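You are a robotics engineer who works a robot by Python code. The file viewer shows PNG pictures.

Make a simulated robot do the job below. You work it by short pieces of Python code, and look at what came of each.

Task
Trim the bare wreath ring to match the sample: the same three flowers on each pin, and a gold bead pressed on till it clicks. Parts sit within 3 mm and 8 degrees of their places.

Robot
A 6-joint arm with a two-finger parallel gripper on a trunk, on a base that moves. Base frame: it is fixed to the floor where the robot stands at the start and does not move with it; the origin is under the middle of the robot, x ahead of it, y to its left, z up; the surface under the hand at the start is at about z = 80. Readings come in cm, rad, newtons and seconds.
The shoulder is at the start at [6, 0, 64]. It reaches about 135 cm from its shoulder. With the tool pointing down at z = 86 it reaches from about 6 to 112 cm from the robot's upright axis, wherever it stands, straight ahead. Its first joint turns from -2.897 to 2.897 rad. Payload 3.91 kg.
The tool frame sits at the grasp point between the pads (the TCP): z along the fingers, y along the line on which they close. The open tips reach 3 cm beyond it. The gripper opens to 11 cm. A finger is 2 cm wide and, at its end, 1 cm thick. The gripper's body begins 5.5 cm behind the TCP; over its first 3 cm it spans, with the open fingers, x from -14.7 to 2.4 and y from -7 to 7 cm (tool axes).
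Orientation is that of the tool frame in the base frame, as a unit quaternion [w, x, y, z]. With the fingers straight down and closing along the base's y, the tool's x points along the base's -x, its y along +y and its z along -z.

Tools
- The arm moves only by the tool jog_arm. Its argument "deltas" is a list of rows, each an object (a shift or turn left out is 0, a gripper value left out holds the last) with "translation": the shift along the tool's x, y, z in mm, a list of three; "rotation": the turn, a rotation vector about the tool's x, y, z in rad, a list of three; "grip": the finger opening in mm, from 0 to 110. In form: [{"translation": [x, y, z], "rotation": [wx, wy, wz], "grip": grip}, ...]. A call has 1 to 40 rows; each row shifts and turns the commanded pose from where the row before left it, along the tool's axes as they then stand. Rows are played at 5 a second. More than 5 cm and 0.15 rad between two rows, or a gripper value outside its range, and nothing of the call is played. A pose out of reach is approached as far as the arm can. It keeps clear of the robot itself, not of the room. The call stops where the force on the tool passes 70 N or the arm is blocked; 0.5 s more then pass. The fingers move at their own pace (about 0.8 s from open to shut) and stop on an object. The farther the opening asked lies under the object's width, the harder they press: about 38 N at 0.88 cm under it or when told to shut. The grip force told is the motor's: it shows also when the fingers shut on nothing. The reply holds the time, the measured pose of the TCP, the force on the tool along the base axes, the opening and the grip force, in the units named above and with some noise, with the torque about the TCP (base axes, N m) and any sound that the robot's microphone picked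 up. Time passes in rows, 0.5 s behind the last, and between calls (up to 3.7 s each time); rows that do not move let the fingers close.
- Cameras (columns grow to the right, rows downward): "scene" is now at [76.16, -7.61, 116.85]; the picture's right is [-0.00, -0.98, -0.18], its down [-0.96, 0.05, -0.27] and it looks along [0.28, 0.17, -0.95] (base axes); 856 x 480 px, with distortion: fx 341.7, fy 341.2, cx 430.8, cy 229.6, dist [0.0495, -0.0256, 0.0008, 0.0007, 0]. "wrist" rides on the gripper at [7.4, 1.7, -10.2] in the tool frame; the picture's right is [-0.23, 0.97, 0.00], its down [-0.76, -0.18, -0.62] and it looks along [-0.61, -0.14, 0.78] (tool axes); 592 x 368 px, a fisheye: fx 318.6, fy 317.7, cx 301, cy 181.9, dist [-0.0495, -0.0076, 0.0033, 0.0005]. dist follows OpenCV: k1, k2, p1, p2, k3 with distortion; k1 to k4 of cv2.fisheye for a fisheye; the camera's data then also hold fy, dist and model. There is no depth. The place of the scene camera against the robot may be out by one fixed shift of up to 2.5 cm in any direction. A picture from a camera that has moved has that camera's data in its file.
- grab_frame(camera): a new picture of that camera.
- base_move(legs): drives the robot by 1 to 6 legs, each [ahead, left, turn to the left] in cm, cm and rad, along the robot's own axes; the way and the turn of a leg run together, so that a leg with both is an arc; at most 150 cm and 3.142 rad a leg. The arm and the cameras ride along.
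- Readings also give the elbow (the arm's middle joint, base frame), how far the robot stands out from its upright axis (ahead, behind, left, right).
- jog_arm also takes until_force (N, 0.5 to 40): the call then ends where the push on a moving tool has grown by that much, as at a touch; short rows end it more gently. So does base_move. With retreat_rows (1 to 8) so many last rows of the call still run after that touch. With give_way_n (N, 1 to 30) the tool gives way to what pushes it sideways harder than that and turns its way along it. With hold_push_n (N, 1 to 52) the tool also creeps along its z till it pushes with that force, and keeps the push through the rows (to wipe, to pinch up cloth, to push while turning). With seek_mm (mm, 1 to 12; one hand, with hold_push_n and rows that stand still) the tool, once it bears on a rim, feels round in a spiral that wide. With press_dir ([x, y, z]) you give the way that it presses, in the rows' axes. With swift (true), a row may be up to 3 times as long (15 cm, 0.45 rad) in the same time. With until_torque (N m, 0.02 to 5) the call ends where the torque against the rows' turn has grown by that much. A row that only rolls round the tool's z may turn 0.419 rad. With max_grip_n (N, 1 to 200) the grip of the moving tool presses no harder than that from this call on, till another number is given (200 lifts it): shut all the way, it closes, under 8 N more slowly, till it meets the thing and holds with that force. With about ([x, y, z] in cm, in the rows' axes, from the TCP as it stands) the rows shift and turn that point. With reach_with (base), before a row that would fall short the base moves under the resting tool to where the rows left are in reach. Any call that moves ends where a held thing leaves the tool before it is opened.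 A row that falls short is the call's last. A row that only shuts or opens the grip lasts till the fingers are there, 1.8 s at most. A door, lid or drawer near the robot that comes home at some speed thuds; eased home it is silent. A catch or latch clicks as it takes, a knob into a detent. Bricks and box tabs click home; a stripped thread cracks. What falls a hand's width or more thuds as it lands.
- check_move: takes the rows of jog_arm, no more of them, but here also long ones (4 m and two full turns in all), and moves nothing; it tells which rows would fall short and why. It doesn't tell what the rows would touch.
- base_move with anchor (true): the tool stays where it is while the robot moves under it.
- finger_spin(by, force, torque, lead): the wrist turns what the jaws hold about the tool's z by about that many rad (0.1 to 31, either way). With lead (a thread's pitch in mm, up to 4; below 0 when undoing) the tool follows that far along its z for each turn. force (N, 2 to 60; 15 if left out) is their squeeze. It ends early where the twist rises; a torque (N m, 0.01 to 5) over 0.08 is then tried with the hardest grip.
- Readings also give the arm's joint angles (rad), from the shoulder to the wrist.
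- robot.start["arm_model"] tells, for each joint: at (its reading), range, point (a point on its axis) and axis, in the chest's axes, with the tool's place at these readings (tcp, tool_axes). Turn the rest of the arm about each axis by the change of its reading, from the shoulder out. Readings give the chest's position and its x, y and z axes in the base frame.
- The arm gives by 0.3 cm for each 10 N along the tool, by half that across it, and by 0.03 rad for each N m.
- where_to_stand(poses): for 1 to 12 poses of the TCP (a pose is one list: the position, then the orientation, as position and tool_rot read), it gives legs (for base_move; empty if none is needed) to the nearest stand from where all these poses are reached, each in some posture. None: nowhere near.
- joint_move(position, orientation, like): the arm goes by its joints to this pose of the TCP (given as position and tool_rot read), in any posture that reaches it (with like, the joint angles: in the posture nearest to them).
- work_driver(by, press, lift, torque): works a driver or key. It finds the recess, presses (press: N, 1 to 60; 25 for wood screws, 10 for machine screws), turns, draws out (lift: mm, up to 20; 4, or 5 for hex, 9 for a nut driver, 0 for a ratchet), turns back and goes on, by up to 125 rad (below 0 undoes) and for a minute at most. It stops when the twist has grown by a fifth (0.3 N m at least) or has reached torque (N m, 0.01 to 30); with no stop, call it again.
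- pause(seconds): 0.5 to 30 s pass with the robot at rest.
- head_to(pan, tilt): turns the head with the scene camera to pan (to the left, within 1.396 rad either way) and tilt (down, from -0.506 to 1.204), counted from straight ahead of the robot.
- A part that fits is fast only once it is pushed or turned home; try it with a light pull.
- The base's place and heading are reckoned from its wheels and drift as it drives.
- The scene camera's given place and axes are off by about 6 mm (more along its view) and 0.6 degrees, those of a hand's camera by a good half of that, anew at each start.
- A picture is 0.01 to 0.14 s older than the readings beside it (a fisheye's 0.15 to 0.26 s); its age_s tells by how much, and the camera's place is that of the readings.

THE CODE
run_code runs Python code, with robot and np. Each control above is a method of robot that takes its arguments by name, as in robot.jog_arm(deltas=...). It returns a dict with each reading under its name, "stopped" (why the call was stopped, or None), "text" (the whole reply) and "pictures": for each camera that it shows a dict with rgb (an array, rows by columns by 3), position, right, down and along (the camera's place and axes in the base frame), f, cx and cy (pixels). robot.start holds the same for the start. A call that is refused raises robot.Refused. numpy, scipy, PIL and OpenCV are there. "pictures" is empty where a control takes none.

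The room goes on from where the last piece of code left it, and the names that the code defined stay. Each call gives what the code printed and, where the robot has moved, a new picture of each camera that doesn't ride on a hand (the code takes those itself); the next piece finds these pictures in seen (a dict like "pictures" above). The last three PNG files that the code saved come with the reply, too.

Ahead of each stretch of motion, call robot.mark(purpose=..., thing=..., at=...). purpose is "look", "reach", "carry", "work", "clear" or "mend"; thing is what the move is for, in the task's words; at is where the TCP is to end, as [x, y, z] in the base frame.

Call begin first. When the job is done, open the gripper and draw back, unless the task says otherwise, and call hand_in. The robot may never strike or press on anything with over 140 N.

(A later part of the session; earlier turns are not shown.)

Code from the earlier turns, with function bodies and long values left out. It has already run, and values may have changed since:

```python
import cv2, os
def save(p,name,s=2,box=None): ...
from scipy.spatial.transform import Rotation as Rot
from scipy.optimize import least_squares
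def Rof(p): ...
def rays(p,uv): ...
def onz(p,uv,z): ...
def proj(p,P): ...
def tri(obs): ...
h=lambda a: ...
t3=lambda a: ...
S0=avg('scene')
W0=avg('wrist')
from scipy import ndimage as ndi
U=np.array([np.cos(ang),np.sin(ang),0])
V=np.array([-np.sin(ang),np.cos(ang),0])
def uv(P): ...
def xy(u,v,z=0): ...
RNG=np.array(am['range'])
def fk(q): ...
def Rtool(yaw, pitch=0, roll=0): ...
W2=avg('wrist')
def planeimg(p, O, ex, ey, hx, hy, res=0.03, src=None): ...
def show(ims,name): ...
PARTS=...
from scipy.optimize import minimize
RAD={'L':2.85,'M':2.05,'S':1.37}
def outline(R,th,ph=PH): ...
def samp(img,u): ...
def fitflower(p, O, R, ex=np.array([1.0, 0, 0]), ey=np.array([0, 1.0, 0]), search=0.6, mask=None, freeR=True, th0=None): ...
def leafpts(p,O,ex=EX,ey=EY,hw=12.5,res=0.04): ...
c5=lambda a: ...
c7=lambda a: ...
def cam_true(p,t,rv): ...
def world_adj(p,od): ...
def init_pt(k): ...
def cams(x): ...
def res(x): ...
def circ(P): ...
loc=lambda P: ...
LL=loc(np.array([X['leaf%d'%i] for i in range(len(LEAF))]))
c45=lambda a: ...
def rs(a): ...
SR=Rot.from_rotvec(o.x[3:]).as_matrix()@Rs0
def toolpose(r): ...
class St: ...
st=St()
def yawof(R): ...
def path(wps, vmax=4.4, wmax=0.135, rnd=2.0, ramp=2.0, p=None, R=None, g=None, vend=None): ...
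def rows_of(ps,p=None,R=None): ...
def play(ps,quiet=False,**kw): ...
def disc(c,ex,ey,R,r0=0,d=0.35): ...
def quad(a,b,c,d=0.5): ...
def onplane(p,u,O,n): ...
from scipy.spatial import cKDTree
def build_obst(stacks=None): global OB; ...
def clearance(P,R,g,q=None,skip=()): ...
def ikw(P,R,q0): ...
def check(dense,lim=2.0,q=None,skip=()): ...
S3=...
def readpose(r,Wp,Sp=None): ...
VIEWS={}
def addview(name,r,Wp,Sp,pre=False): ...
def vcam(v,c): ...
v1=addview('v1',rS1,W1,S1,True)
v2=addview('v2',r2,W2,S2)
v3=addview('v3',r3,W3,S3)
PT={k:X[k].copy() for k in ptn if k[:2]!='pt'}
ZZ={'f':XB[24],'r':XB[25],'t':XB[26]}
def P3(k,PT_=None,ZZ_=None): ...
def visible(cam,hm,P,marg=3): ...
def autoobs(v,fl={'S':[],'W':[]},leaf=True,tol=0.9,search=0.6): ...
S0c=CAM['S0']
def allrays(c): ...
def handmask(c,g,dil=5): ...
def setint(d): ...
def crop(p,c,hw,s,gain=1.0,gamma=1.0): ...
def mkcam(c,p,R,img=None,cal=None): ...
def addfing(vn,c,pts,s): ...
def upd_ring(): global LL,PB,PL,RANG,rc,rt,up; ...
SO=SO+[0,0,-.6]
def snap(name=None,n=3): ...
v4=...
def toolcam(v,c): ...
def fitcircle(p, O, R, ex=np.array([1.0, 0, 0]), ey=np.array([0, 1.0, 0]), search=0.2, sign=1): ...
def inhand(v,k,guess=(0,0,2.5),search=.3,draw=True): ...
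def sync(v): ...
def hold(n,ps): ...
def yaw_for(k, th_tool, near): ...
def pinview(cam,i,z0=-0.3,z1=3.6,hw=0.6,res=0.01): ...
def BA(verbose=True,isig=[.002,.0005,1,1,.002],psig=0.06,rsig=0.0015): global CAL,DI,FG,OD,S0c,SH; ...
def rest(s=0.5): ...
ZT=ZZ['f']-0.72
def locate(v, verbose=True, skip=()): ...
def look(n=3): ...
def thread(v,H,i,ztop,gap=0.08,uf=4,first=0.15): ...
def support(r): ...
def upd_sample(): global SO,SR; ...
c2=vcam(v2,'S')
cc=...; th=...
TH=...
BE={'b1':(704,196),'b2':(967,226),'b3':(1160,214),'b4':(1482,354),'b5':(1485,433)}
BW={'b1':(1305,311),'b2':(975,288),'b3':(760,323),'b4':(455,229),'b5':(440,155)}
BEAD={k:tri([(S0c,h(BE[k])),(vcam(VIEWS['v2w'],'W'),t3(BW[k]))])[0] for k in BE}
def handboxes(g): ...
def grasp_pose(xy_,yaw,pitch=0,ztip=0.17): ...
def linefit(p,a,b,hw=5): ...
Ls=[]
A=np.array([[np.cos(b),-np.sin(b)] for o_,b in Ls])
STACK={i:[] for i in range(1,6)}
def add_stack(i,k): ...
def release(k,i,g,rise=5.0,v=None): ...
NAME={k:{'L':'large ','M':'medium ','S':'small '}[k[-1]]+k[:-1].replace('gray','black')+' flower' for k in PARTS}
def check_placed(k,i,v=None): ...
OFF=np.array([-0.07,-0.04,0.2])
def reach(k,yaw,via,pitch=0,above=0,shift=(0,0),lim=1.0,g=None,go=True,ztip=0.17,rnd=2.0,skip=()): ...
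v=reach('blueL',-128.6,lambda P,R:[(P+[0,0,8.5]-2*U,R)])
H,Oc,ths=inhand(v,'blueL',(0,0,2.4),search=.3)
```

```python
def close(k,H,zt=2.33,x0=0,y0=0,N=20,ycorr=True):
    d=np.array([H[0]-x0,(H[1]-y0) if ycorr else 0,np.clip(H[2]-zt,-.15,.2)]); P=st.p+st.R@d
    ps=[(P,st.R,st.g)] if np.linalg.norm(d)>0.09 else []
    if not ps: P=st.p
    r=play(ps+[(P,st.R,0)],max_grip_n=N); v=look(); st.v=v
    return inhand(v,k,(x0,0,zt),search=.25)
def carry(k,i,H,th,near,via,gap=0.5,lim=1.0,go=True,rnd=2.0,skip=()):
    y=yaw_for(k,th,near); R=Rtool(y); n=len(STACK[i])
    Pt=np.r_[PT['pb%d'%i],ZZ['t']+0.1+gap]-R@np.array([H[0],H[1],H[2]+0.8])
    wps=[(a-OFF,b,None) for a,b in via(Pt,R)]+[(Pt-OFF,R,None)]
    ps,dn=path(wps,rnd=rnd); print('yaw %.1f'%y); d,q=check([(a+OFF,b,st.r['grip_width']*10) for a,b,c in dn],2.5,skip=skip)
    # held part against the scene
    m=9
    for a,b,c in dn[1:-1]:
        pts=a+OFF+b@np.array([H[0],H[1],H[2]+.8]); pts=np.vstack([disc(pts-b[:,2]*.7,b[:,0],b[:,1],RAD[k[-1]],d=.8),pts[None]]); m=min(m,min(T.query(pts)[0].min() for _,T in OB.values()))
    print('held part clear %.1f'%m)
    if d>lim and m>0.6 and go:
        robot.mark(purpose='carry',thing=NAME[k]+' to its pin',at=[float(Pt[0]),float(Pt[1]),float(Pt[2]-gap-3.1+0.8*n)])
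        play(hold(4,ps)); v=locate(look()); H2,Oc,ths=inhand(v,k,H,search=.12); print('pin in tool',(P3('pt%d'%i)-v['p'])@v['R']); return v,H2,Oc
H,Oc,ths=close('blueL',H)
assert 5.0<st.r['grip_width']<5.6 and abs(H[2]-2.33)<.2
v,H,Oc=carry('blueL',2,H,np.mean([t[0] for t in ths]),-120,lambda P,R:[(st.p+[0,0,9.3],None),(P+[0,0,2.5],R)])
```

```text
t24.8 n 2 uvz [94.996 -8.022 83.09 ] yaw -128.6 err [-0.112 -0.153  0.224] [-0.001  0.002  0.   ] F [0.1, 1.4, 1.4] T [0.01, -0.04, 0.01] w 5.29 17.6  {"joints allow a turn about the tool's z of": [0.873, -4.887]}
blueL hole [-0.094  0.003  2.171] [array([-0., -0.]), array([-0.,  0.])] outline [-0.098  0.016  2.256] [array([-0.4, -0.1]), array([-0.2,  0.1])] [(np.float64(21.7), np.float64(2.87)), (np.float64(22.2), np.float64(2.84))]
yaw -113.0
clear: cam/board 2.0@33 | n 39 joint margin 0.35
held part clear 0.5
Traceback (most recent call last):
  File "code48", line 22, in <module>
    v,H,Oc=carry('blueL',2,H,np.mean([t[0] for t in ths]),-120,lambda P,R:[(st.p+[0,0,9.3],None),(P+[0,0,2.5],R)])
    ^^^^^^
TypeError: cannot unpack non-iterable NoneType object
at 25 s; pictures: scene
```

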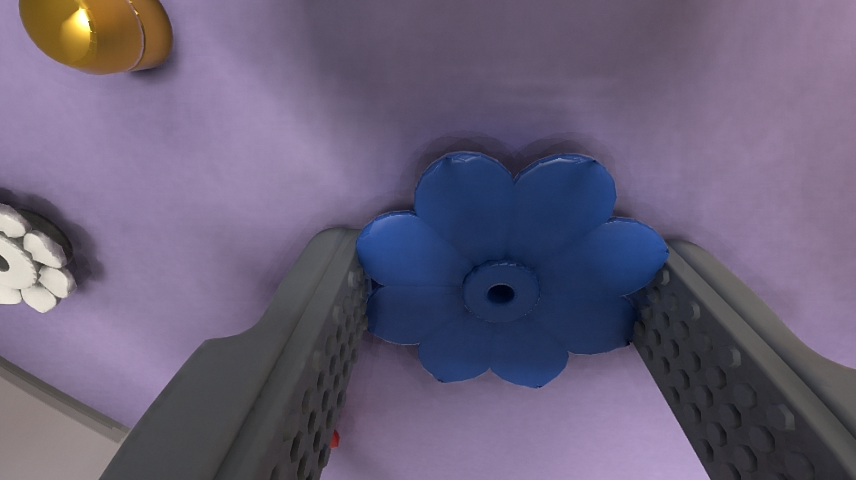

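```python
ZT=80.05
def carry(k,i,H,th,near,via,gap=0.5,lim=1.0,go=True,rnd=2.0,skip=()):
    y=yaw_for(k,th,near); R=Rtool(y); n=len(STACK[i])
    Pt=np.r_[PT['pb%d'%i],ZZ['t']+0.1+gap]-R@np.array([H[0],H[1],H[2]+0.8])
    wps=[(a-OFF,b,None) for a,b in via(Pt,R)]+[(Pt-OFF,R,None)]
    ps,dn=path(wps,rnd=rnd); print('yaw %.1f'%y); d,q=check([(a+OFF,b,st.r['grip_width']*10) for a,b,c in dn],2.5,skip=skip)
    m=(9,'')
    for a,b,c in dn[1:-1]:
        if np.linalg.norm(a+OFF-Pt)<2: continue
        pts=a+OFF+b@np.array([H[0],H[1],H[2]+.8]); pts=np.vstack([disc(pts-b[:,2]*.7,b[:,0],b[:,1],RAD[k[-1]],d=.8),pts[None]]); m=min([m]+[(T.query(pts)[0].min(),n_) for n_,(_,T) in OB.items()])
    print('held part clear %.1f %s'%m)
    if d>lim and m[0]>0.8 and go:
        robot.mark(purpose='carry',thing=NAME[k]+' to its pin',at=[float(Pt[0]),float(Pt[1]),float(Pt[2]-gap-3.1+0.8*n)])
        play(hold(4,ps)); v=locate(look()); H2,Oc,ths=inhand(v,k,H,search=.12); print('pin in tool',(P3('pt%d'%i)-v['p'])@v['R']); return v,H2,Oc
v,H,Oc=carry('blueL',2,H,np.mean([t[0] for t in ths]),-120,lambda P,R:[(st.p+[0,0,9.5],None),(P+[0,0,2.5],R)])
save(v['W'],'w.png',2)
```

```text
yaw -113.0
clear: cam/board 2.0@33 | n 39 joint margin 0.35
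held part clear 2.7 pins
t27.6 n 14 uvz [71.655  1.463 89.39 ] yaw -113.1 err [-0.1   -0.053  0.099] [-0.     0.004 -0.003] F [0.0, 0.4, -0.2] T [0.02, 0.01, 0.01] w 5.29 17.0  {'mean force': [-0.31, -0.02, -0.27], "joints allow a turn about the tool's z of": [1.047, -4.712]}
locate nS 4 nW 7 d [-0.001  0.046 -0.04 ] [0.457 0.186 0.38 ] rms 0.76
blueL hole [-0.076  0.006  2.148] [array([0.4, 0. ]), array([ 0.1, -0. ])] outline [-0.092  0.022  2.267] [array([0.5, 0.1]), array([ 0.2, -0.1])] [(np.float64(22.8), np.float64(2.87)), (np.float64(22.2), np.float64(2.86))]
pin in tool [-0.148  0.102  3.347]
at 28 s; pictures: scene, w.png
```

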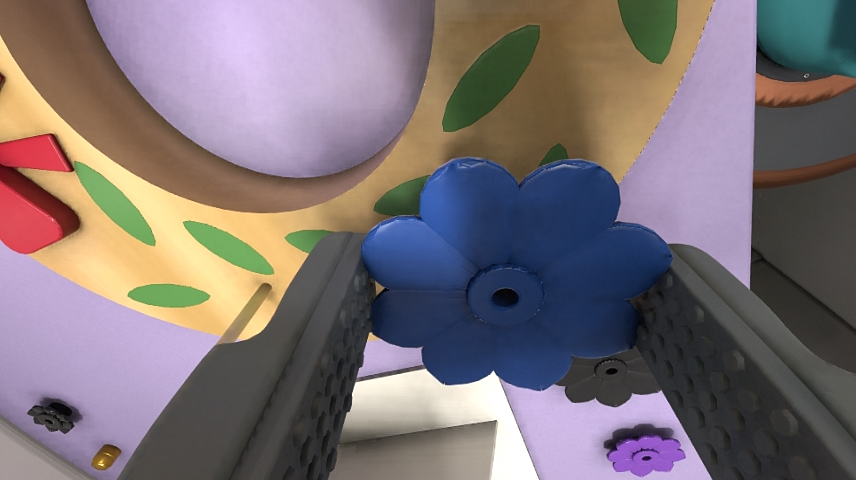

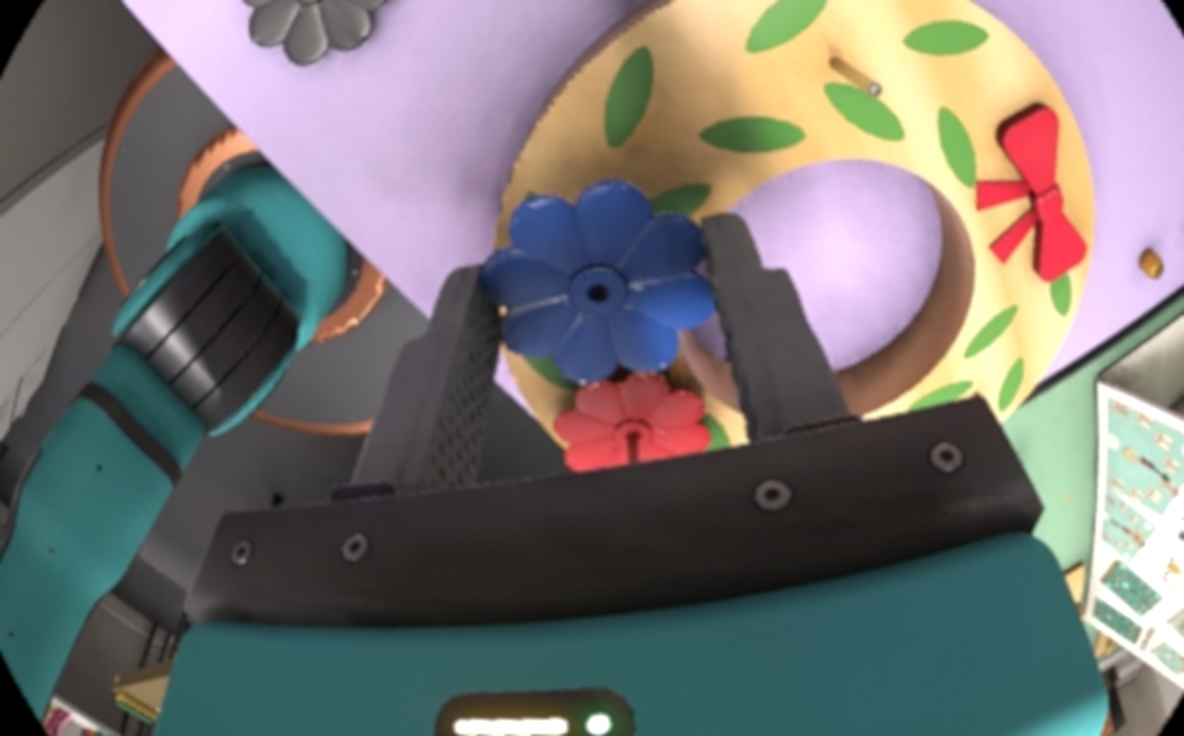

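```python
def thread(v,H,i,gap=0.12,uf=4,first=0.1):
    ztop=ZZ['r']+0.8*len(STACK[i])
    hb=v['p']+v['R']@np.array([H[0],H[1],H[2]+0.8]); d=np.r_[PT['pb%d'%i],ztop+gap+max(0,3.0-H[2]-.8)]-hb; print('d',d)
    P0=st.p+np.r_[d[:2],-first]; ps=[(P0,st.R,st.g)]; D=-d[2]-first; z=0
    for s in [.12,.2,.25,.3]+[.45]*20:
        s=min(s,D-z); z+=s; ps.append((P0-[0,0,z],st.R,st.g))
        if D-z<1e-6: break
    return play(hold(1,ps),until_force=uf)
Hm=np.r_[(H[:2]+Oc[:2])/2,H[2]]
r=thread(v,Hm,2); v=locate(look()); H2,Oc2,ths=inhand(v,'blueL',H,search=.1); print('ring top in tool z',v['p'][2]-ZZ['r'])
```

```text
d [ 0.036 -0.102 -3.2  ]
t30.2 n 11 uvz [71.669  1.445 86.24 ] yaw -113.1 err [-0.126  0.03   0.149] [-0.     0.004 -0.003] F [0.3, -0.2, 0.0] T [-0.03, 0.02, -0.02] w 5.29 17.5  {"joints allow a turn about the tool's z of": [1.047, -4.712]}
locate nS 2 nW 8 d [-0.01   0.015  0.069] [-1.449  5.284  0.359] rms 1.73
blueL hole [-0.089  0.026  2.099] [array([1. , 0.1]), array([ 0.4, -0.1])] outline [-0.083  0.026  2.275] [array([0.1, 0. ]), array([ 0., -0.])] [(np.float64(22.2), np.float64(2.85)), (np.float64(22.2), np.float64(2.83))]
ring top in tool z 3.345714945834615
at 30 s; pictures: scene
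```

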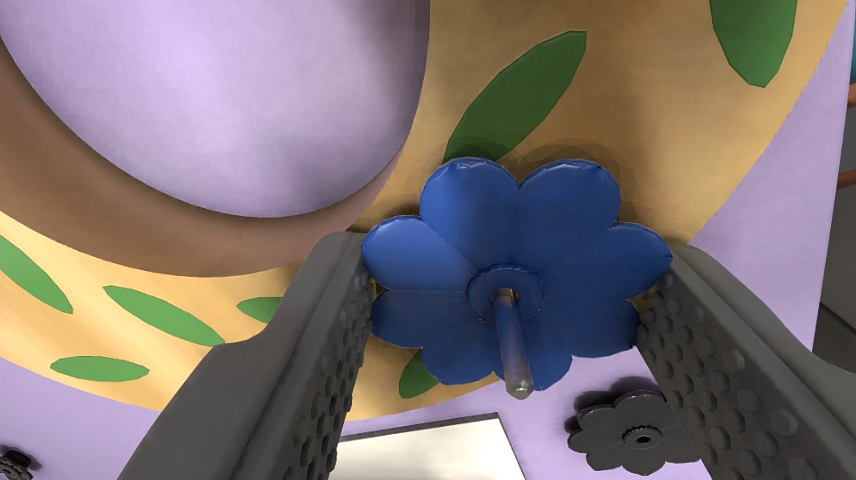

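```python
r=release('blueL',2,66); check_placed('blueL',2)
def reach(k,yaw,via,pitch=0,above=0,shift=(0,0),lim=1.0,g=None,go=True,ztip=0.17,rnd=2.0,skip=(),nh=3):
    g=g or RAD[k[-1]]*19+12
    P,R=grasp_pose(PT[k]+shift[0]*U[:2]+shift[1]*V[:2],yaw,pitch,ztip); st.G=P.copy()
    wps=[(a-OFF,b,g) for a,b in via(P,R)]+[(P+[0,0,above]-OFF,R,g)]
    ps,dn=path(wps,rnd=rnd); d,q=check([(a+OFF,b,c) for a,b,c in dn],2.5,skip=skip)
    if d>lim and go:
        robot.mark(purpose='reach',thing=NAME[k],at=[float(a) for a in P])
        play(hold(nh,ps)); return look()
OFF=np.array([-0.1,-0.03,0.17])
v=reach('grayL',-117.1,lambda P,R:[(P+[0,0,7.5],R)])
H,Oc,ths=inhand(v,'grayL',(0,0,2.4),search=.3)
```

```text
t32.0 n 5 uvz [71.727  1.405 91.11 ] yaw -113.1 err [-0.076 -0.02   0.019] [-0.001  0.006 -0.003] F [0.7, -0.8, -0.4] T [0.02, -0.01, -0.03] w 6.59 0.1  {"joints allow a turn about the tool's z of": [1.047, -4.712]}
blueL on pin 2 offset [-0.015  0.037] angle err -0.2 R 2.86
clear: cam/board -0.1@3, wrist/board 2.0@8, cam/support 2.4@8, headlow/stacks 2.5@20 | n 21 joint margin 0.22
Traceback (most recent call last):
  File "code51", line 12, in <module>
    H,Oc,ths=inhand(v,'grayL',(0,0,2.4),search=.3)
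             ~~~~~~^^^^^^^^^^^^^^^^^^^^^^^^^^^^^^^
  File "code33", line 16, in inhand
    cam=toolcam(v,c); hm=handmask(c,v['g'])
  File "code33", line 2, in toolcam
    q=mkcam(c,v['p'],v['R'],v[c]); R=v['R']; q['position']=R.T@(q['position']-v['p']); q['right'],q['down'],q['along']=(R.T@Rof(q)).T; return q
              ~^^^^^
TypeError: 'NoneType' object is not subscriptable
at 32 s; pictures: scene
```

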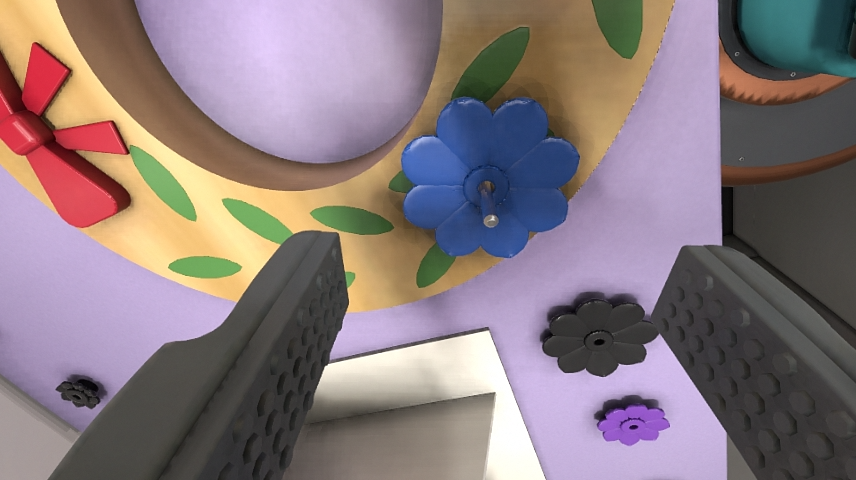

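```python
print({k:round(float(d),1) for k,d in clearance(st.mp,st.mR,66).items() if d<3})
v=reach('grayL',-117.1,lambda P,R:[(xy(68.3,5,90.3),R),(P+[0,0,4.5]-0.4*U,R)],rnd=1.5)
H,Oc,ths=inhand(v,'grayL',(0,0,2.4),search=.3)
```

```text
{'cam/board': 2.2}
clear: cam/board 1.3@3, finger+/pins 1.4@4, headlow/stacks 2.5@19 | n 20 joint margin 0.22
t33.8 n 9 uvz [68.795 13.307 83.36 ] yaw -117.0 err [-0.253  0.15   0.31 ] [-0.002 -0.001  0.002] F [0.1, -0.2, 0.3] T [0.01, 0.03, 0.0] w 6.59 0.1  {'mean force': [0.25, -0.27, -0.7], "joints allow a turn about the tool's z of": [0.698, -5.236]}
grayL hole [0.116 0.158 2.471] [array([0.7, 0.1]), array([ 0.3, -0.1])] outline [0.117 0.15  2.593] [array([0.9, 0.1]), array([ 0.4, -0.1])] [(np.float64(22.8), np.float64(2.87)), (np.float64(22.2), np.float64(2.85))]
at 34 s; pictures: scene
```

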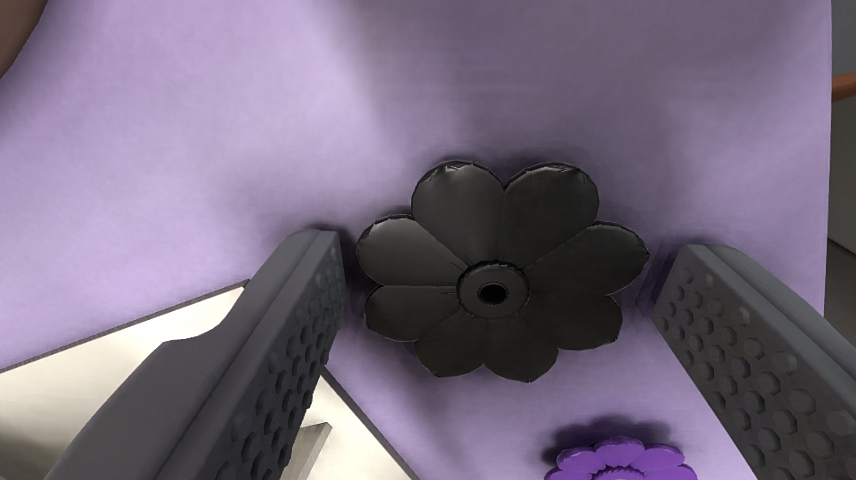

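```python
H,Oc,ths=close('grayL',H,zt=2.38)
assert 5.0<st.r['grip_width']<5.6 and abs(H[2]-2.33)<.25
v,H,Oc=carry('grayL',5,H,np.mean([t[0] for t in ths]),-117,lambda P,R:[(xy(67.3,12,92),None),(xy(68.5,1,92.3),None),(P+[0,0,2.3],R)])
```

```text
t35.0 n 2 uvz [69.078 13.157 83.17 ] yaw -117.0 err [-0.199 -0.044  0.211] [0.    0.    0.002] F [0.5, -0.3, -0.1] T [0.01, 0.01, -0.02] w 5.29 17.9  {"joints allow a turn about the tool's z of": [0.698, -5.236]}
grayL hole [-0.114  0.003  2.3  ] [array([0.2, 0. ]), array([ 0.1, -0. ])] outline [-0.135  0.015  2.414] [array([-0.1, -0. ]), array([-0.,  0.])] [(np.float64(22.2), np.float64(2.85)), (np.float64(22.8), np.float64(2.82))]
yaw -112.4
clear: cam/board 1.6@17, headlow/stacks 2.4@0, cam/support 2.4@0 | n 42 joint margin 0.22
held part clear 2.4 pins
t38.0 n 15 uvz [ 80.042 -13.47   89.56 ] yaw -112.6 err [-0.039 -0.191  0.11 ] [-0.004  0.003 -0.004] F [-0.7, -0.3, 0.0] T [-0.04, 0.02, 0.01] w 5.29 17.5  {'mean force': [0.11, -0.12, -0.55], "joints allow a turn about the tool's z of": [1.396, -4.538]}
locate nS 7 nW 3 d [-0.062  0.108 -0.042] [-1.099  2.13  -5.083] rms 1.33
grayL hole [-0.104 -0.011  2.292] [array([0.9, 0.1]), array([ 0.4, -0.1])] outline [-0.106  0.003  2.435] [array([-0.2, -0. ]), array([-0.1,  0. ])] [(np.float64(22.1), np.float64(2.86)), (np.float64(22.8), np.float64(2.85))]
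pin in tool [-0.059  0.001  3.598]
at 38 s; pictures: scene
```

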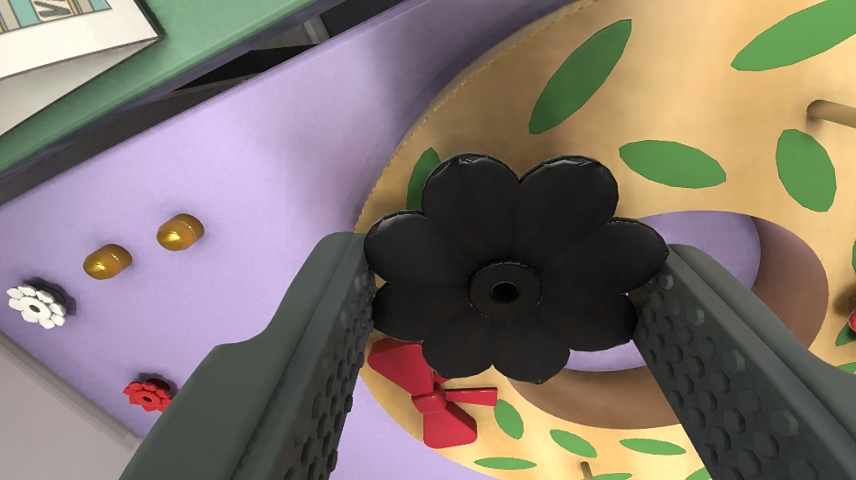

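```python
def resid(v): print([(c,k,(proj(vcam(v,c),P3(k))[0]-u).round(2)) for c,k,u,s in v['obs']])
resid(v)
def pinsheet(v,lst,name='a.png'):
    ims=[]
    for c,i in lst:
        im,n=pinview(vcam(v,c),i); im=np.clip(im,0,255).astype(np.uint8).copy()
        for xx in (42,78): im[::6,xx]=(255,0,0)
        for zz in (0,3): im[int((3.6-zz)/.01),::4]=(0,0,255)
        cv2.putText(im,c+str(i),(2,14),0,.5,(0,0,0),1); ims.append(im)
    ims.append(cv2.resize(v['W']['rgb'],None,fx=1.5,fy=1.5,interpolation=cv2.INTER_CUBIC)); show(ims,name)
pinsheet(v,[('S',4),('S',1),('W',4),('W',3),('W',1)])
```

```text
[('S', 'leaf0', array([0.02, 0.17])), ('S', 'leaf1', array([-0.16, -0.1 ])), ('S', 'leaf4', array([-0.21, -0.01])), ('S', 'leaf6', array([ 0.08, -0.12])), ('S', 'leaf9', array([ 0.06, -0.26])), ('S', 'leaf11', array([-1.09,  0.2 ])), ('S', 'leaf14', array([ 0.21, -0.04])), ('W', 'leaf3', array([-0.67, -0.4 ])), ('W', 'leaf14', array([-0.59, -0.05])), ('W', 'leaf18', array([-0.29,  0.11]))]
at 38 s; pictures: a.png
```

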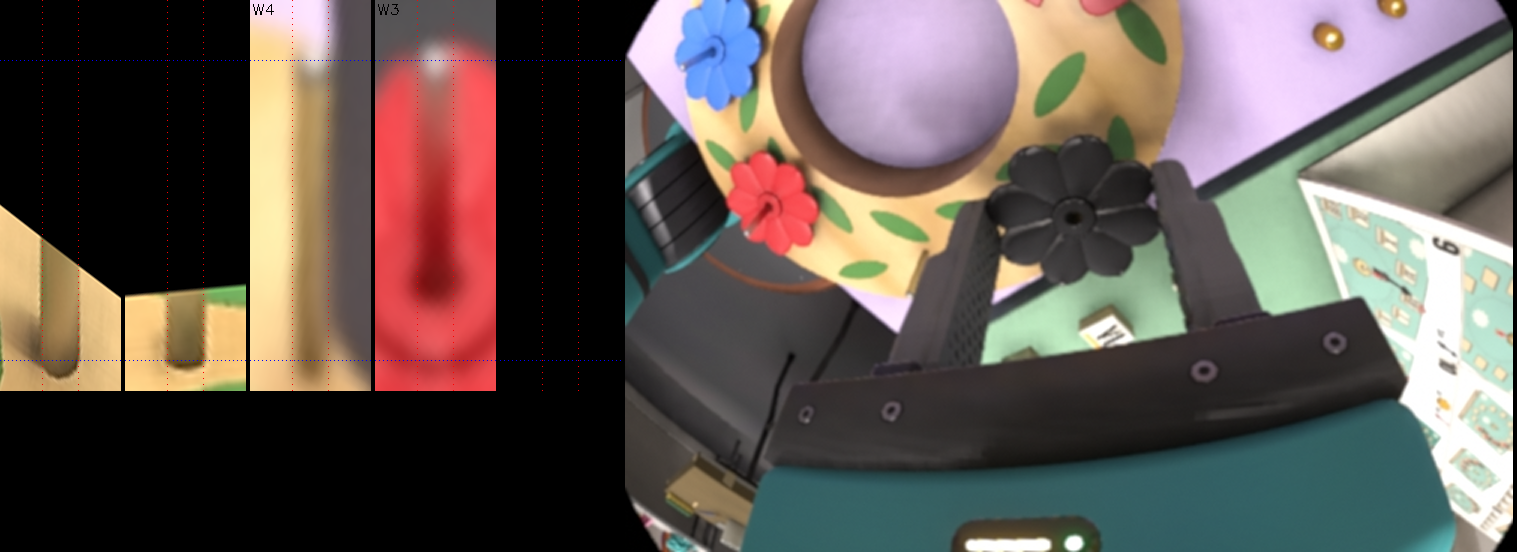

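```python
Hm=np.r_[(H[:2]+Oc[:2])/2,H[2]]
r=thread(v,Hm,5)
def options(k,pitches=(0,),devs=(0,),shift=(0,0),dzs=(0,4),minc=0,g=None):
    y0=(TH[k]+10.8+22.5)%45; out=[]
    for y in y0+45*np.arange(-4,4):
      for dv in devs:
        for pit in pitches:
            P,R=grasp_pose(PT[k]+shift[0]*U[:2]+shift[1]*V[:2],y+dv,pit); gg=g or RAD[k[-1]]*19+11; q,_=ikw(P,R,st.q); cl={}
            for dz in dzs:
                for a,b in clearance(P+[0,0,dz],R,gg,q).items(): cl[a]=min(b,cl.get(a,99))
            a=min(cl,key=cl.get)
            if cl[a]>minc: out.append('%.0f/%d:%.1f %s'%(y+dv,pit,cl[a],a))
    print(k,uv(P3(k))[:2].round(1),' | '.join(out))
options('pinkL',(-15,-8,0,8,15),minc=1);options('whiteM',(-25,-20,-15,15,20,25),minc=0);options('whiteL',(-10,0,10),minc=1)
```

```text
d [ 0.027  0.032 -3.359]
t40.6 n 12 uvz [ 79.903 -13.222  86.3  ] yaw -112.6 err [-0.157  0.046  0.208] [-0.004  0.003 -0.004] F [0.2, -0.7, -0.5] T [-0.01, -0.02, 0.02] w 5.29 17.9  {"joints allow a turn about the tool's z of": [1.396, -4.538]}
pinkL [78.5 44.9] -136/-15:1.5 headup/board | -136/0:1.1 forearm/board | -136/15:1.3 forearm/board | -1/-15:2.7 headup/board | -1/-8:2.7 headup/board | -1/0:1.1 forearm/board | 44/-15:1.3 forearm/board | 44/0:1.1 forearm/board | 44/8:1.5 forearm/board | 44/15:1.9 forearm/board | 89/0:1.1 forearm/board | 89/8:1.8 cam/board | 89/15:2.8 cam/board | 134/15:1.6 cam/board | 179/0:1.1 forearm/board | 179/8:3.1 forearm/board | 179/15:3.6 cam/board
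whiteM [89.3 43.7] -179/-25:1.4 forearm/board | -179/-20:1.2 forearm/board | -179/-15:0.8 forearm/board | -134/-25:0.7 forearm/board | -134/-20:0.5 headlow/board | -89/-25:1.5 neck/board | -89/-20:0.8 neck/board | -89/-15:0.3 neck/board | -44/-25:0.7 headlow/board | -44/-20:0.5 headlow/board | -44/-15:0.3 headlow/board | 1/15:0.8 forearm/board | 1/20:1.2 forearm/board | 1/25:0.0 neck/wall | 46/15:0.4 forearm/board | 46/20:0.6 forearm/board | 46/25:0.6 forearm/board | 91/15:0.7 forearm/board | 91/20:1.6 forearm/board | 91/25:2.4 forearm/board | 136/15:0.4 forearm/board | 136/20:1.6 forearm/board | 136/25:2.9 forearm/board
whiteL [99.3 43.8] -76/-10:1.8 forearm/board | -76/0:2.0 headup/wall | -76/10:1.2 headup/wall | 104/-10:2.2 body/wall | 104/0:2.3 forearm/board | 104/10:1.8 forearm/board | 149/10:1.1 forearm/board
at 41 s; pictures: scene
```

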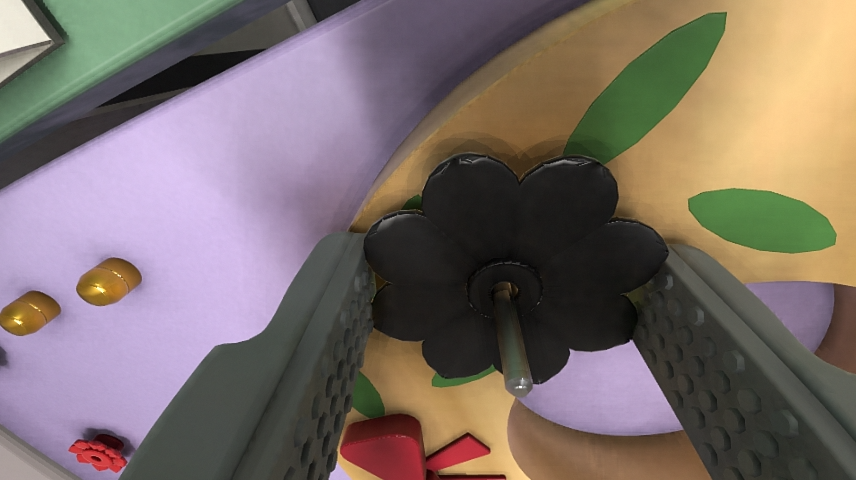

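```python
st.pitch=0; st.Rf=np.eye(3)
def setpitch(p): st.pitch=p; st.Rf=Rtool(0,p).T@Rtool(0,0)
def toolcam(v,c):
    q=mkcam(c,v['p'],v['R'],v[c]); R=v['R']@st.Rf; q['position']=R.T@(q['position']-v['p']); q['right'],q['down'],q['along']=(R.T@Rof(q)).T; return q
def tiltfit(v,k,Oc,th):
    cams=[(toolcam(v,c),handmask(c,v['g'],3)) for c in 'SW']; R0=RAD[k[-1]]
    def sc(a):
        E=Rot.from_rotvec([a[3],a[4],0]).as_matrix()[:,:2].T; P,N,f=outline(a[6],a[5]); tot=0
        for (cam,hm),ok in zip(cams,oks):
            dl=0.035 if cam['model']!='fisheye' else 0.07
            d=np.linalg.norm(samp(cam['f32'],proj(cam,a[:3]+(P-dl*N)[ok]@E))-samp(cam['f32'],proj(cam,a[:3]+(P+dl*N)[ok]@E)),axis=1); tot+=np.sqrt(d+5).mean()
        return -tot
    x0=np.r_[Oc,0,0,np.radians(th),R0]; P,N,f=outline(R0,x0[5]); oks=[visible(cam,hm,Oc+np.c_[P,np.zeros(len(P))])&(f<.85) for cam,hm in cams]
    for it in range(2):
        o=minimize(sc,x0,method='Nelder-Mead',options=dict(initial_simplex=np.vstack([x0,x0+np.diag([.03,.03,.03,.04,.04,.03,.03])]),xatol=1e-3,fatol=1e-3,maxfev=700)); x0=o.x
    print('  tilt deg',np.degrees(x0[3:5]).round(1),'centre',x0[:3],'th %.1f R %.2f'%(np.degrees(x0[5]),x0[6])); return x0
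tiltfit(v,'grayL',Oc,22.4)
def close(k,H,zt=2.36,x0=0,y0=0,N=20,ycorr=True):
    tgt=st.Rf.T@np.array([x0,y0,zt]); d=H-tgt; d[2]=np.clip(d[2],-.15,.2); d[:2]*=0.75
    if not ycorr: d[1]=0
    P=st.p+st.R@st.Rf@d
    ps=[(P,st.R,st.g)] if np.linalg.norm(d)>0.09 else []
    if not ps: P=st.p
    r=play(ps+[(P,st.R,0)],max_grip_n=N); v=look(); st.v=v
    H,Oc,ths=inhand(v,k,tgt,search=.25); x=tiltfit(v,k,Oc,ths[0][0]); return H,Oc,ths
def carry(k,i,H,th,near,via,gap=0.5,lim=1.0,go=True,rnd=2.0,skip=()):
    y=yaw_for(k,th,near); R=Rtool(y,st.pitch); n=len(STACK[i])
    Pt=np.r_[PT['pb%d'%i],ZZ['t']+0.1+gap]-R@st.Rf@np.array([H[0],H[1],H[2]+0.8])
    wps=[(a-OFF,b,None) for a,b in via(Pt,R)]+[(Pt-OFF,R,None)]
    ps,dn=path(wps,rnd=rnd); print('yaw %.1f'%y); d,q=check([(a+OFF,b,st.r['grip_width']*10) for a,b,c in dn],2.5,skip=skip)
    m=(9,'')
    for a,b,c in dn[1:-1]:
        if np.linalg.norm(a+OFF-Pt)<2: continue
        b=b@st.Rf; pts=a+OFF+b@np.array([H[0],H[1],H[2]+.8]); pts=np.vstack([disc(pts-b[:,2]*.7,b[:,0],b[:,1],RAD[k[-1]],d=.8),pts[None]]); m=min([m]+[(T.query(pts)[0].min(),n_) for n_,(_,T) in OB.items()])
    print('held part clear %.1f %s'%m)
    if d>lim and m[0]>0.8 and go:
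        robot.mark(purpose='carry',thing=NAME[k]+' to its pin',at=[float(Pt[0]),float(Pt[1]),float(Pt[2]-gap-3.1+0.8*n)])
        play(hold(4,ps)); v=locate(look()); H2,Oc,ths=inhand(v,k,H,search=.12); tiltfit(v,k,Oc,ths[0][0]); print('pin in tool',(P3('pt%d'%i)-v['p'])@v['R']@st.Rf); return v,H2,Oc
def thread(v,H,i,gap=0.1,uf=4,first=0.1):
    ztop=ZZ['r']+0.8*len(STACK[i]); Rv=v['R']@st.Rf; low=3*np.cos(np.radians(st.pitch))+0.95*abs(np.sin(np.radians(st.pitch)))
    hb=v['p']+Rv@np.array([H[0],H[1],H[2]+0.8]); d=np.r_[PT['pb%d'%i],ztop+gap+max(0,low-H[2]-.8)]-hb; print('d',d)
    P0=st.p+np.r_[d[:2],-first]; ps=[(P0,st.R,st.g)]; D=-d[2]-first; z=0
    for s in [.12,.2,.25,.3]+[.45]*20:
        s=min(s,D-z); z+=s; ps.append((P0-[0,0,z],st.R,st.g))
        if D-z<1e-6: break
    return play(hold(1,ps),until_force=uf)
_check=check
def check(dense,lim=2.0,q=None,skip=()):
    q=st.q if q is None else q; best={}; qs=[]
    for i,(P,R,g) in enumerate(dense):
        q,c=ikw(P,R,q); qs.append(q)
        if c>1e-3: best['reach']=(-1,i)
        for k,d in clearance(P,R,g,q,skip).items():
            if d<best.get(k,(99,))[0]: best[k]=(d,i)
    qs=np.array(qs); mar=np.minimum(qs-RNG[:,0],RNG[:,1]-qs).min(0); mar[2]=9
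    if mar.min()<0.06: best['joint%d'%mar.argmin()]=(-1,0)
    print('clear:',', '.join('%s %.1f@%d'%(k,d,i) for k,(d,i) in sorted(best.items(),key=lambda t:t[1][0]) if d<lim) or 'all>%.1f'%lim,'| n',len(dense),'joint margin %.2f'%mar.min())
    return min([d for d,i in best.values()]+[99]),q
r=release('grayL',5,66); check_placed('grayL',5)
setpitch(-6)
viaP=lambda P,R:[(xy(66.5,4,93),Rtool(-80)),(xy(65.5,33,92),Rtool(-50)),(xy(67.5,44.5,90),Rtool(-10,-4)),(P+[0,0,6]-1.5*U,R)]
reach('pinkL',-0.7,viaP,pitch=-6,above=2.5,go=False,rnd=3)
```

```text
tilt deg [-0.1  0.3] centre [-0.112  0.002  2.436] th 22.4 R 2.87
t42.4 n 5 uvz [ 79.883 -13.277  91.23 ] yaw -112.6 err [-0.187 -0.004  0.138] [-0.003  0.005 -0.004] F [0.0, 0.3, 1.1] T [0.02, 0.01, -0.02] w 6.56 0.1  {"joints allow a turn about the tool's z of": [1.396, -4.538]}
grayL on pin 5 offset [-0.032  0.043] angle err -0.7 R 2.90
clear: neck/board 1.1@63, headup/board 1.7@73 | n 84 joint margin 0.33
at 42 s; pictures: scene
```

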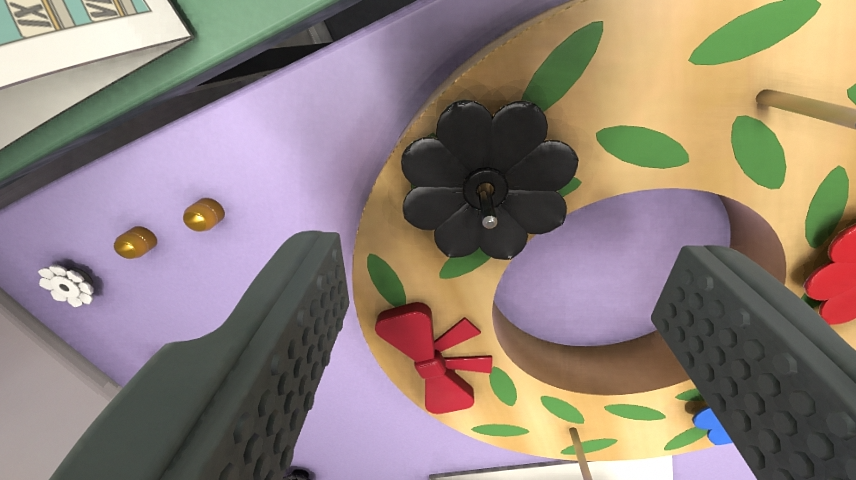

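```python
viaP=lambda P,R:[(xy(66,4,93),Rtool(-80)),(xy(64.5,33,91.5),Rtool(-50)),(xy(66,46,89),Rtool(-8,-4)),(P+[0,0,4.5]-1.5*U+.3*V,R)]
v=reach('pinkL',-0.7,viaP,pitch=-6,above=2.5,lim=1.7,rnd=3,nh=4)
def spot(v,k,search=.6):
    # world position and petal angle of a flower on the table from both cameras
    ob=[];ths=[]
    for c in 'SW':
        cam=vcam(v,c); hm=handmask(c,v['g']); cc,th,R_,s=fitflower(cam,P3(k),RAD[k[-1]],search=search,mask=lambda P,u:visible(cam,hm,P)); ob.append((cam,proj(cam,cc)[0])); ths.append((round(th,1),round(R_,2),round(s,1)))
    X_,e=tri(ob); print(k,'at',uv(X_),'moved',X_-P3(k),e,ths); return X_,ths
Xk,ths=spot(v,'pinkL'); save(v['W'],'w.png',2)
```

```text
clear: neck/board 2.4@63 | n 86 joint margin 0.33
t48.1 n 26 uvz [78.136 44.978 85.83 ] yaw -0.5 err [-0.147  0.103  0.197] [-0.002 -0.002  0.004] F [-0.2, 1.2, -0.1] T [0.0, 0.02, 0.01] w 6.56 0.1  {'mean force': [0.11, -0.05, -0.21], "joints allow a turn about the tool's z of": [2.094, -3.665]}
pinkL at [78.5   44.683 80.791] moved [-0.007 -0.171  0.123] [array([-0.3, -0. ]), array([-0.1,  0. ])] [(np.float64(10.8), np.float64(2.88), np.float64(8.1)), (np.float64(11.1), np.float64(2.88), np.float64(8.5))]
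at 48 s; pictures: scene, w.png
```

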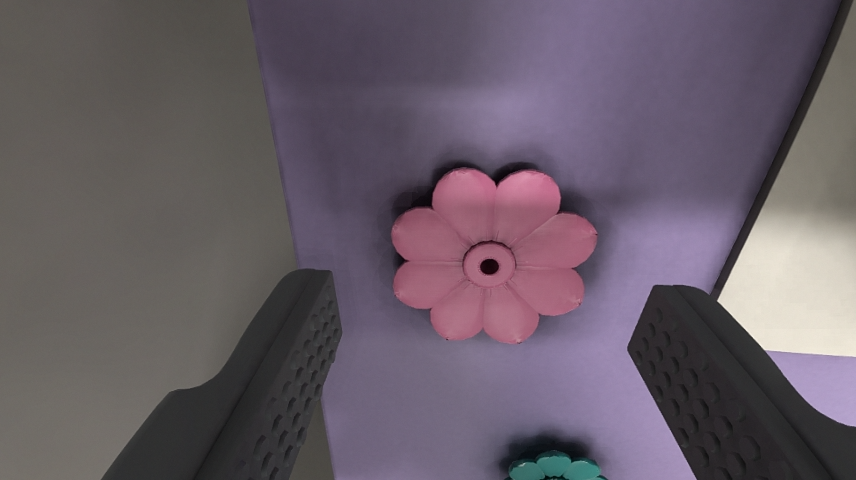

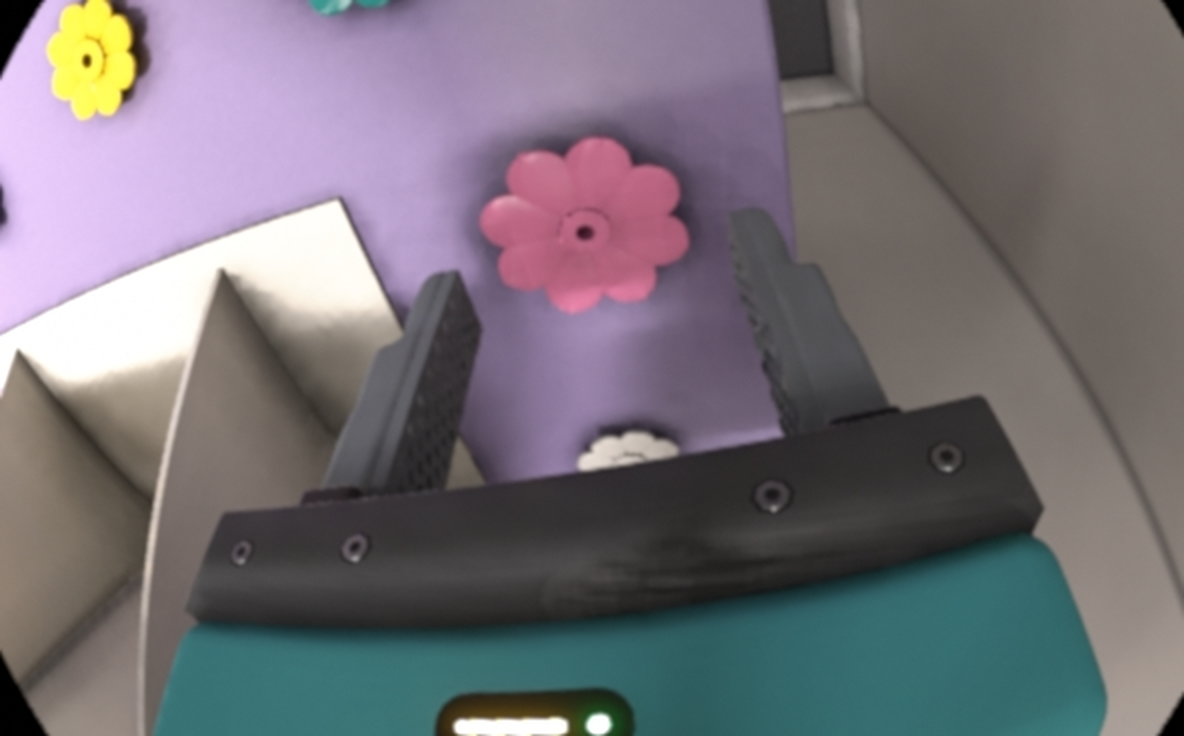

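```python
def down_close(k,Xk,v,zt=2.46,shift=(0,0),N=20,g=None,vmax=1.3):
    low=0.95*abs(np.tan(np.radians(st.pitch))); des=Xk+shift[0]*U+shift[1]*V-v['R']@np.array([0,0,zt+low]); d=des-v['p']; d[2]-=0.03; print('d',d)
    ps,dn=path([(st.p+np.r_[d[:2],d[2]*.45],None,None),(st.p+d,None,g)],vmax=vmax,rnd=.3,ramp=1.5)
    r=play(hold(1,ps)+[(ps[-1][0],st.R,0)],max_grip_n=N); v=look()
    H,Oc,ths=inhand(v,k,st.Rf.T@np.array([0,0,zt+low])-[0,0,.12],search=.3); x=tiltfit(v,k,Oc,ths[0][0]); return H,Oc,ths
H,Oc,ths=down_close('pinkL',Xk,v)
```

```text
d [-0.03  -0.306 -2.461]
t50.2 n 5 uvz [78.247 44.5   83.33 ] yaw -0.4 err [-0.097 -0.081  0.158] [-0.006  0.001  0.004] F [-0.1, 0.3, -0.3] T [-0.03, -0.02, 0.01] w 5.28 17.7  {'mean force': [0.14, 0.12, 0.12], "joints allow a turn about the tool's z of": [2.094, -3.665]}
pinkL hole [-0.296  0.004  2.395] [array([-0.1, -0. ]), array([-0.1,  0. ])] outline [-0.298  0.012  2.498] [array([0.6, 0.1]), array([ 0.2, -0.1])] [(np.float64(22.2), np.float64(2.86)), (np.float64(22.3), np.float64(2.85))]
  tilt deg [0.  0.4] centre [-0.308  0.02   2.5  ] th 22.1 R 2.86
at 50 s; pictures: scene
```

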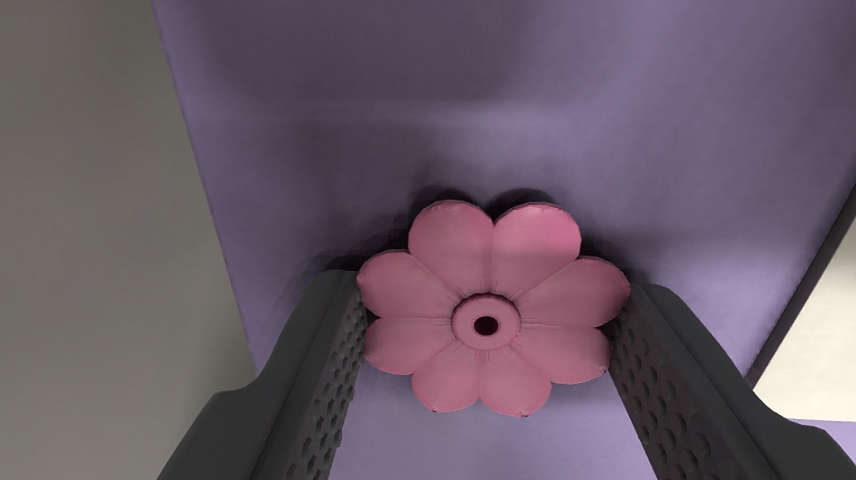

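```python
pv=lambda P,R:[(st.p+[0,0,5]-1*U+.5*V,None),(xy(65,45.5,90),Rtool(-15,-6)),(xy(64,33,92),Rtool(-35,-6)),(xy(65,3,93),Rtool(-30,-6)),(P+[0,0,2.2]-1.5*U,R)]
out=carry('pinkL',1,H,22.2,-25,pv,lim=1.3,rnd=2.5)
if out: v,H,Oc=out
```

```text
yaw -22.7
clear: headup/board 2.3@10, forearm/board 2.4@0, neck/board 2.4@51 | n 79 joint margin 0.30
held part clear 2.5 pins
t55.7 n 23 uvz [79.66   1.819 89.72 ] yaw -22.7 err [-0.079 -0.161  0.175] [-0.005 -0.003 -0.001] F [-0.8, -0.3, 0.1] T [0.02, -0.02, 0.02] w 5.28 17.8  {'mean force': [0.17, 0.05, -0.07], "joints allow a turn about the tool's z of": [2.618, -3.316]}
locate nS 2 nW 6 d [ 0.016  0.029 -0.014] [-0.287  0.446 -1.435] rms 1.84
pinkL hole [-0.303  0.008  2.392] [array([-0.2, -0. ]), array([-0.1,  0. ])] outline [-0.296  0.007  2.491] [array([0.3, 0. ]), array([ 0.1, -0. ])] [(np.float64(21.8), np.float64(2.88)), (np.float64(22.2), np.float64(2.89))]
  tilt deg [ 0.1 -0.4] centre [-0.297  0.008  2.491] th 22.2 R 2.88
pin in tool [-0.277  0.024  3.869]
at 56 s; pictures: scene
```

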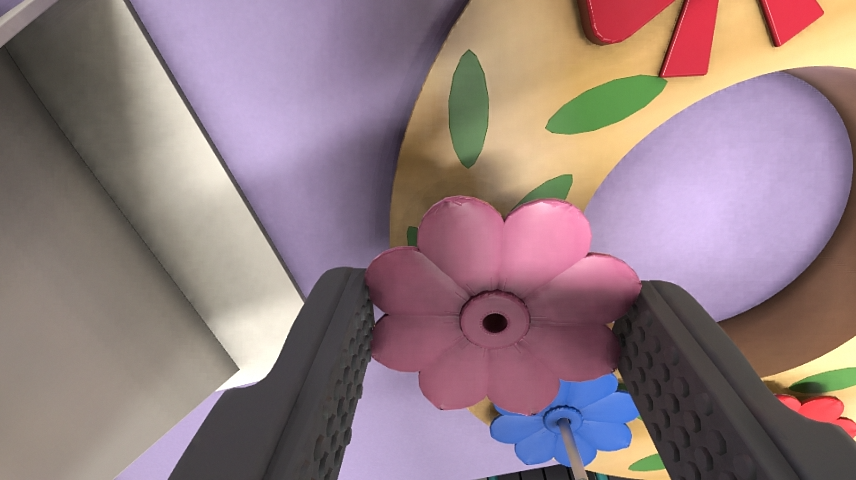

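```python
resid(v); pinsheet(v,[('S',2),('W',5),('W',4),('W',2)])
```

```text
[('S', 'leaf0', array([-0.36, -0.61])), ('S', 'leaf1', array([-0.19, -0.01])), ('W', 'leaf2', array([-0.99,  0.22])), ('W', 'leaf6', array([-1.49, -0.11])), ('W', 'leaf9', array([0.19, 0.24])), ('W', 'leaf11', array([-1.23, -0.29])), ('W', 'leaf14', array([-1.17,  0.07])), ('W', 'leaf18', array([-0.99, -0.42]))]
at 56 s; pictures: a.png
```

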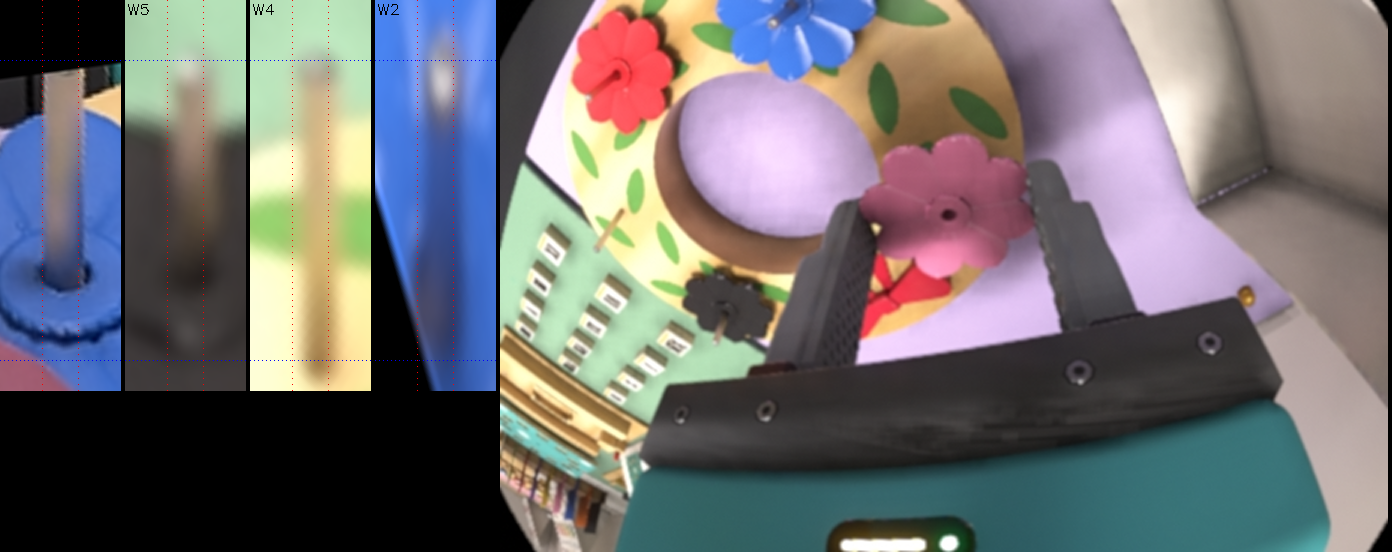

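```python
rest(.5); v=locate(look()); resid(v); H,Oc,ths=inhand(v,'pinkL',H,search=.12); print('pin in tool',(P3('pt1')-v['p'])@v['R']@st.Rf)
```

```text
t 56.2 [79.666  1.841 89.72 ] err [-0.069 -0.141  0.175] [-0.005 -0.003 -0.001] [0.45, -0.27, -0.08] [0.9, -0.9, 0.8] 5.28
locate nS 2 nW 6 d [ 0.034  0.051 -0.034] [-1.012 -0.094 -3.554] rms 1.25
[('S', 'leaf0', array([-0.54, -0.39])), ('S', 'leaf1', array([ 0.13, -0.12])), ('W', 'leaf2', array([ 0.11, -0.23])), ('W', 'leaf6', array([-0.45, -0.48])), ('W', 'leaf9', array([0.74, 0.25])), ('W', 'leaf11', array([-0.53, -0.25])), ('W', 'leaf14', array([-0.66, -0.02])), ('W', 'leaf18', array([-0.55, -0.32]))]
pinkL hole [-0.303  0.008  2.391] [array([-0.1, -0. ]), array([-0.1,  0. ])] outline [-0.297  0.008  2.491] [array([0.5, 0.1]), array([ 0.2, -0.1])] [(np.float64(21.7), np.float64(2.88)), (np.float64(22.1), np.float64(2.89))]
pin in tool [-0.274 -0.027  3.848]
at 56 s; pictures: scene
```

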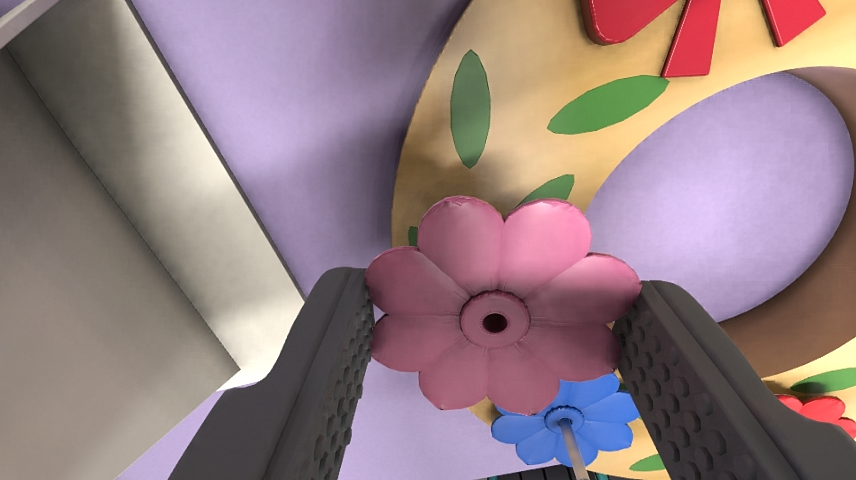

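```python
VIEWS['v7']=v
Hm=np.r_[(H[:2]+Oc[:2])/2,H[2]]
r=thread(v,Hm,1); v=locate(look()); x_=tiltfit(v,'pinkL',Oc,22.2); print('pin in tool',(P3('pt1')-v['p'])@v['R']@st.Rf)
```

```text
d [-0.039 -0.016 -3.53 ]
t58.8 n 12 uvz [79.511  2.066 86.18 ] yaw -22.7 err [-0.14   0.125  0.164] [-0.005 -0.003 -0.001] F [0.6, 0.6, 0.5] T [0.02, -0.03, -0.01] w 5.28 17.4  {"joints allow a turn about the tool's z of": [2.618, -3.316]}
locate nS 3 nW 5 d [0.019 0.016 0.057] [-13.256   1.903   0.156] rms 3.33
  tilt deg [0.5 0.2] centre [-0.293  0.011  2.486] th 22.8 R 2.88
pin in tool [-0.418 -0.032  0.333]
at 59 s; pictures: scene
```

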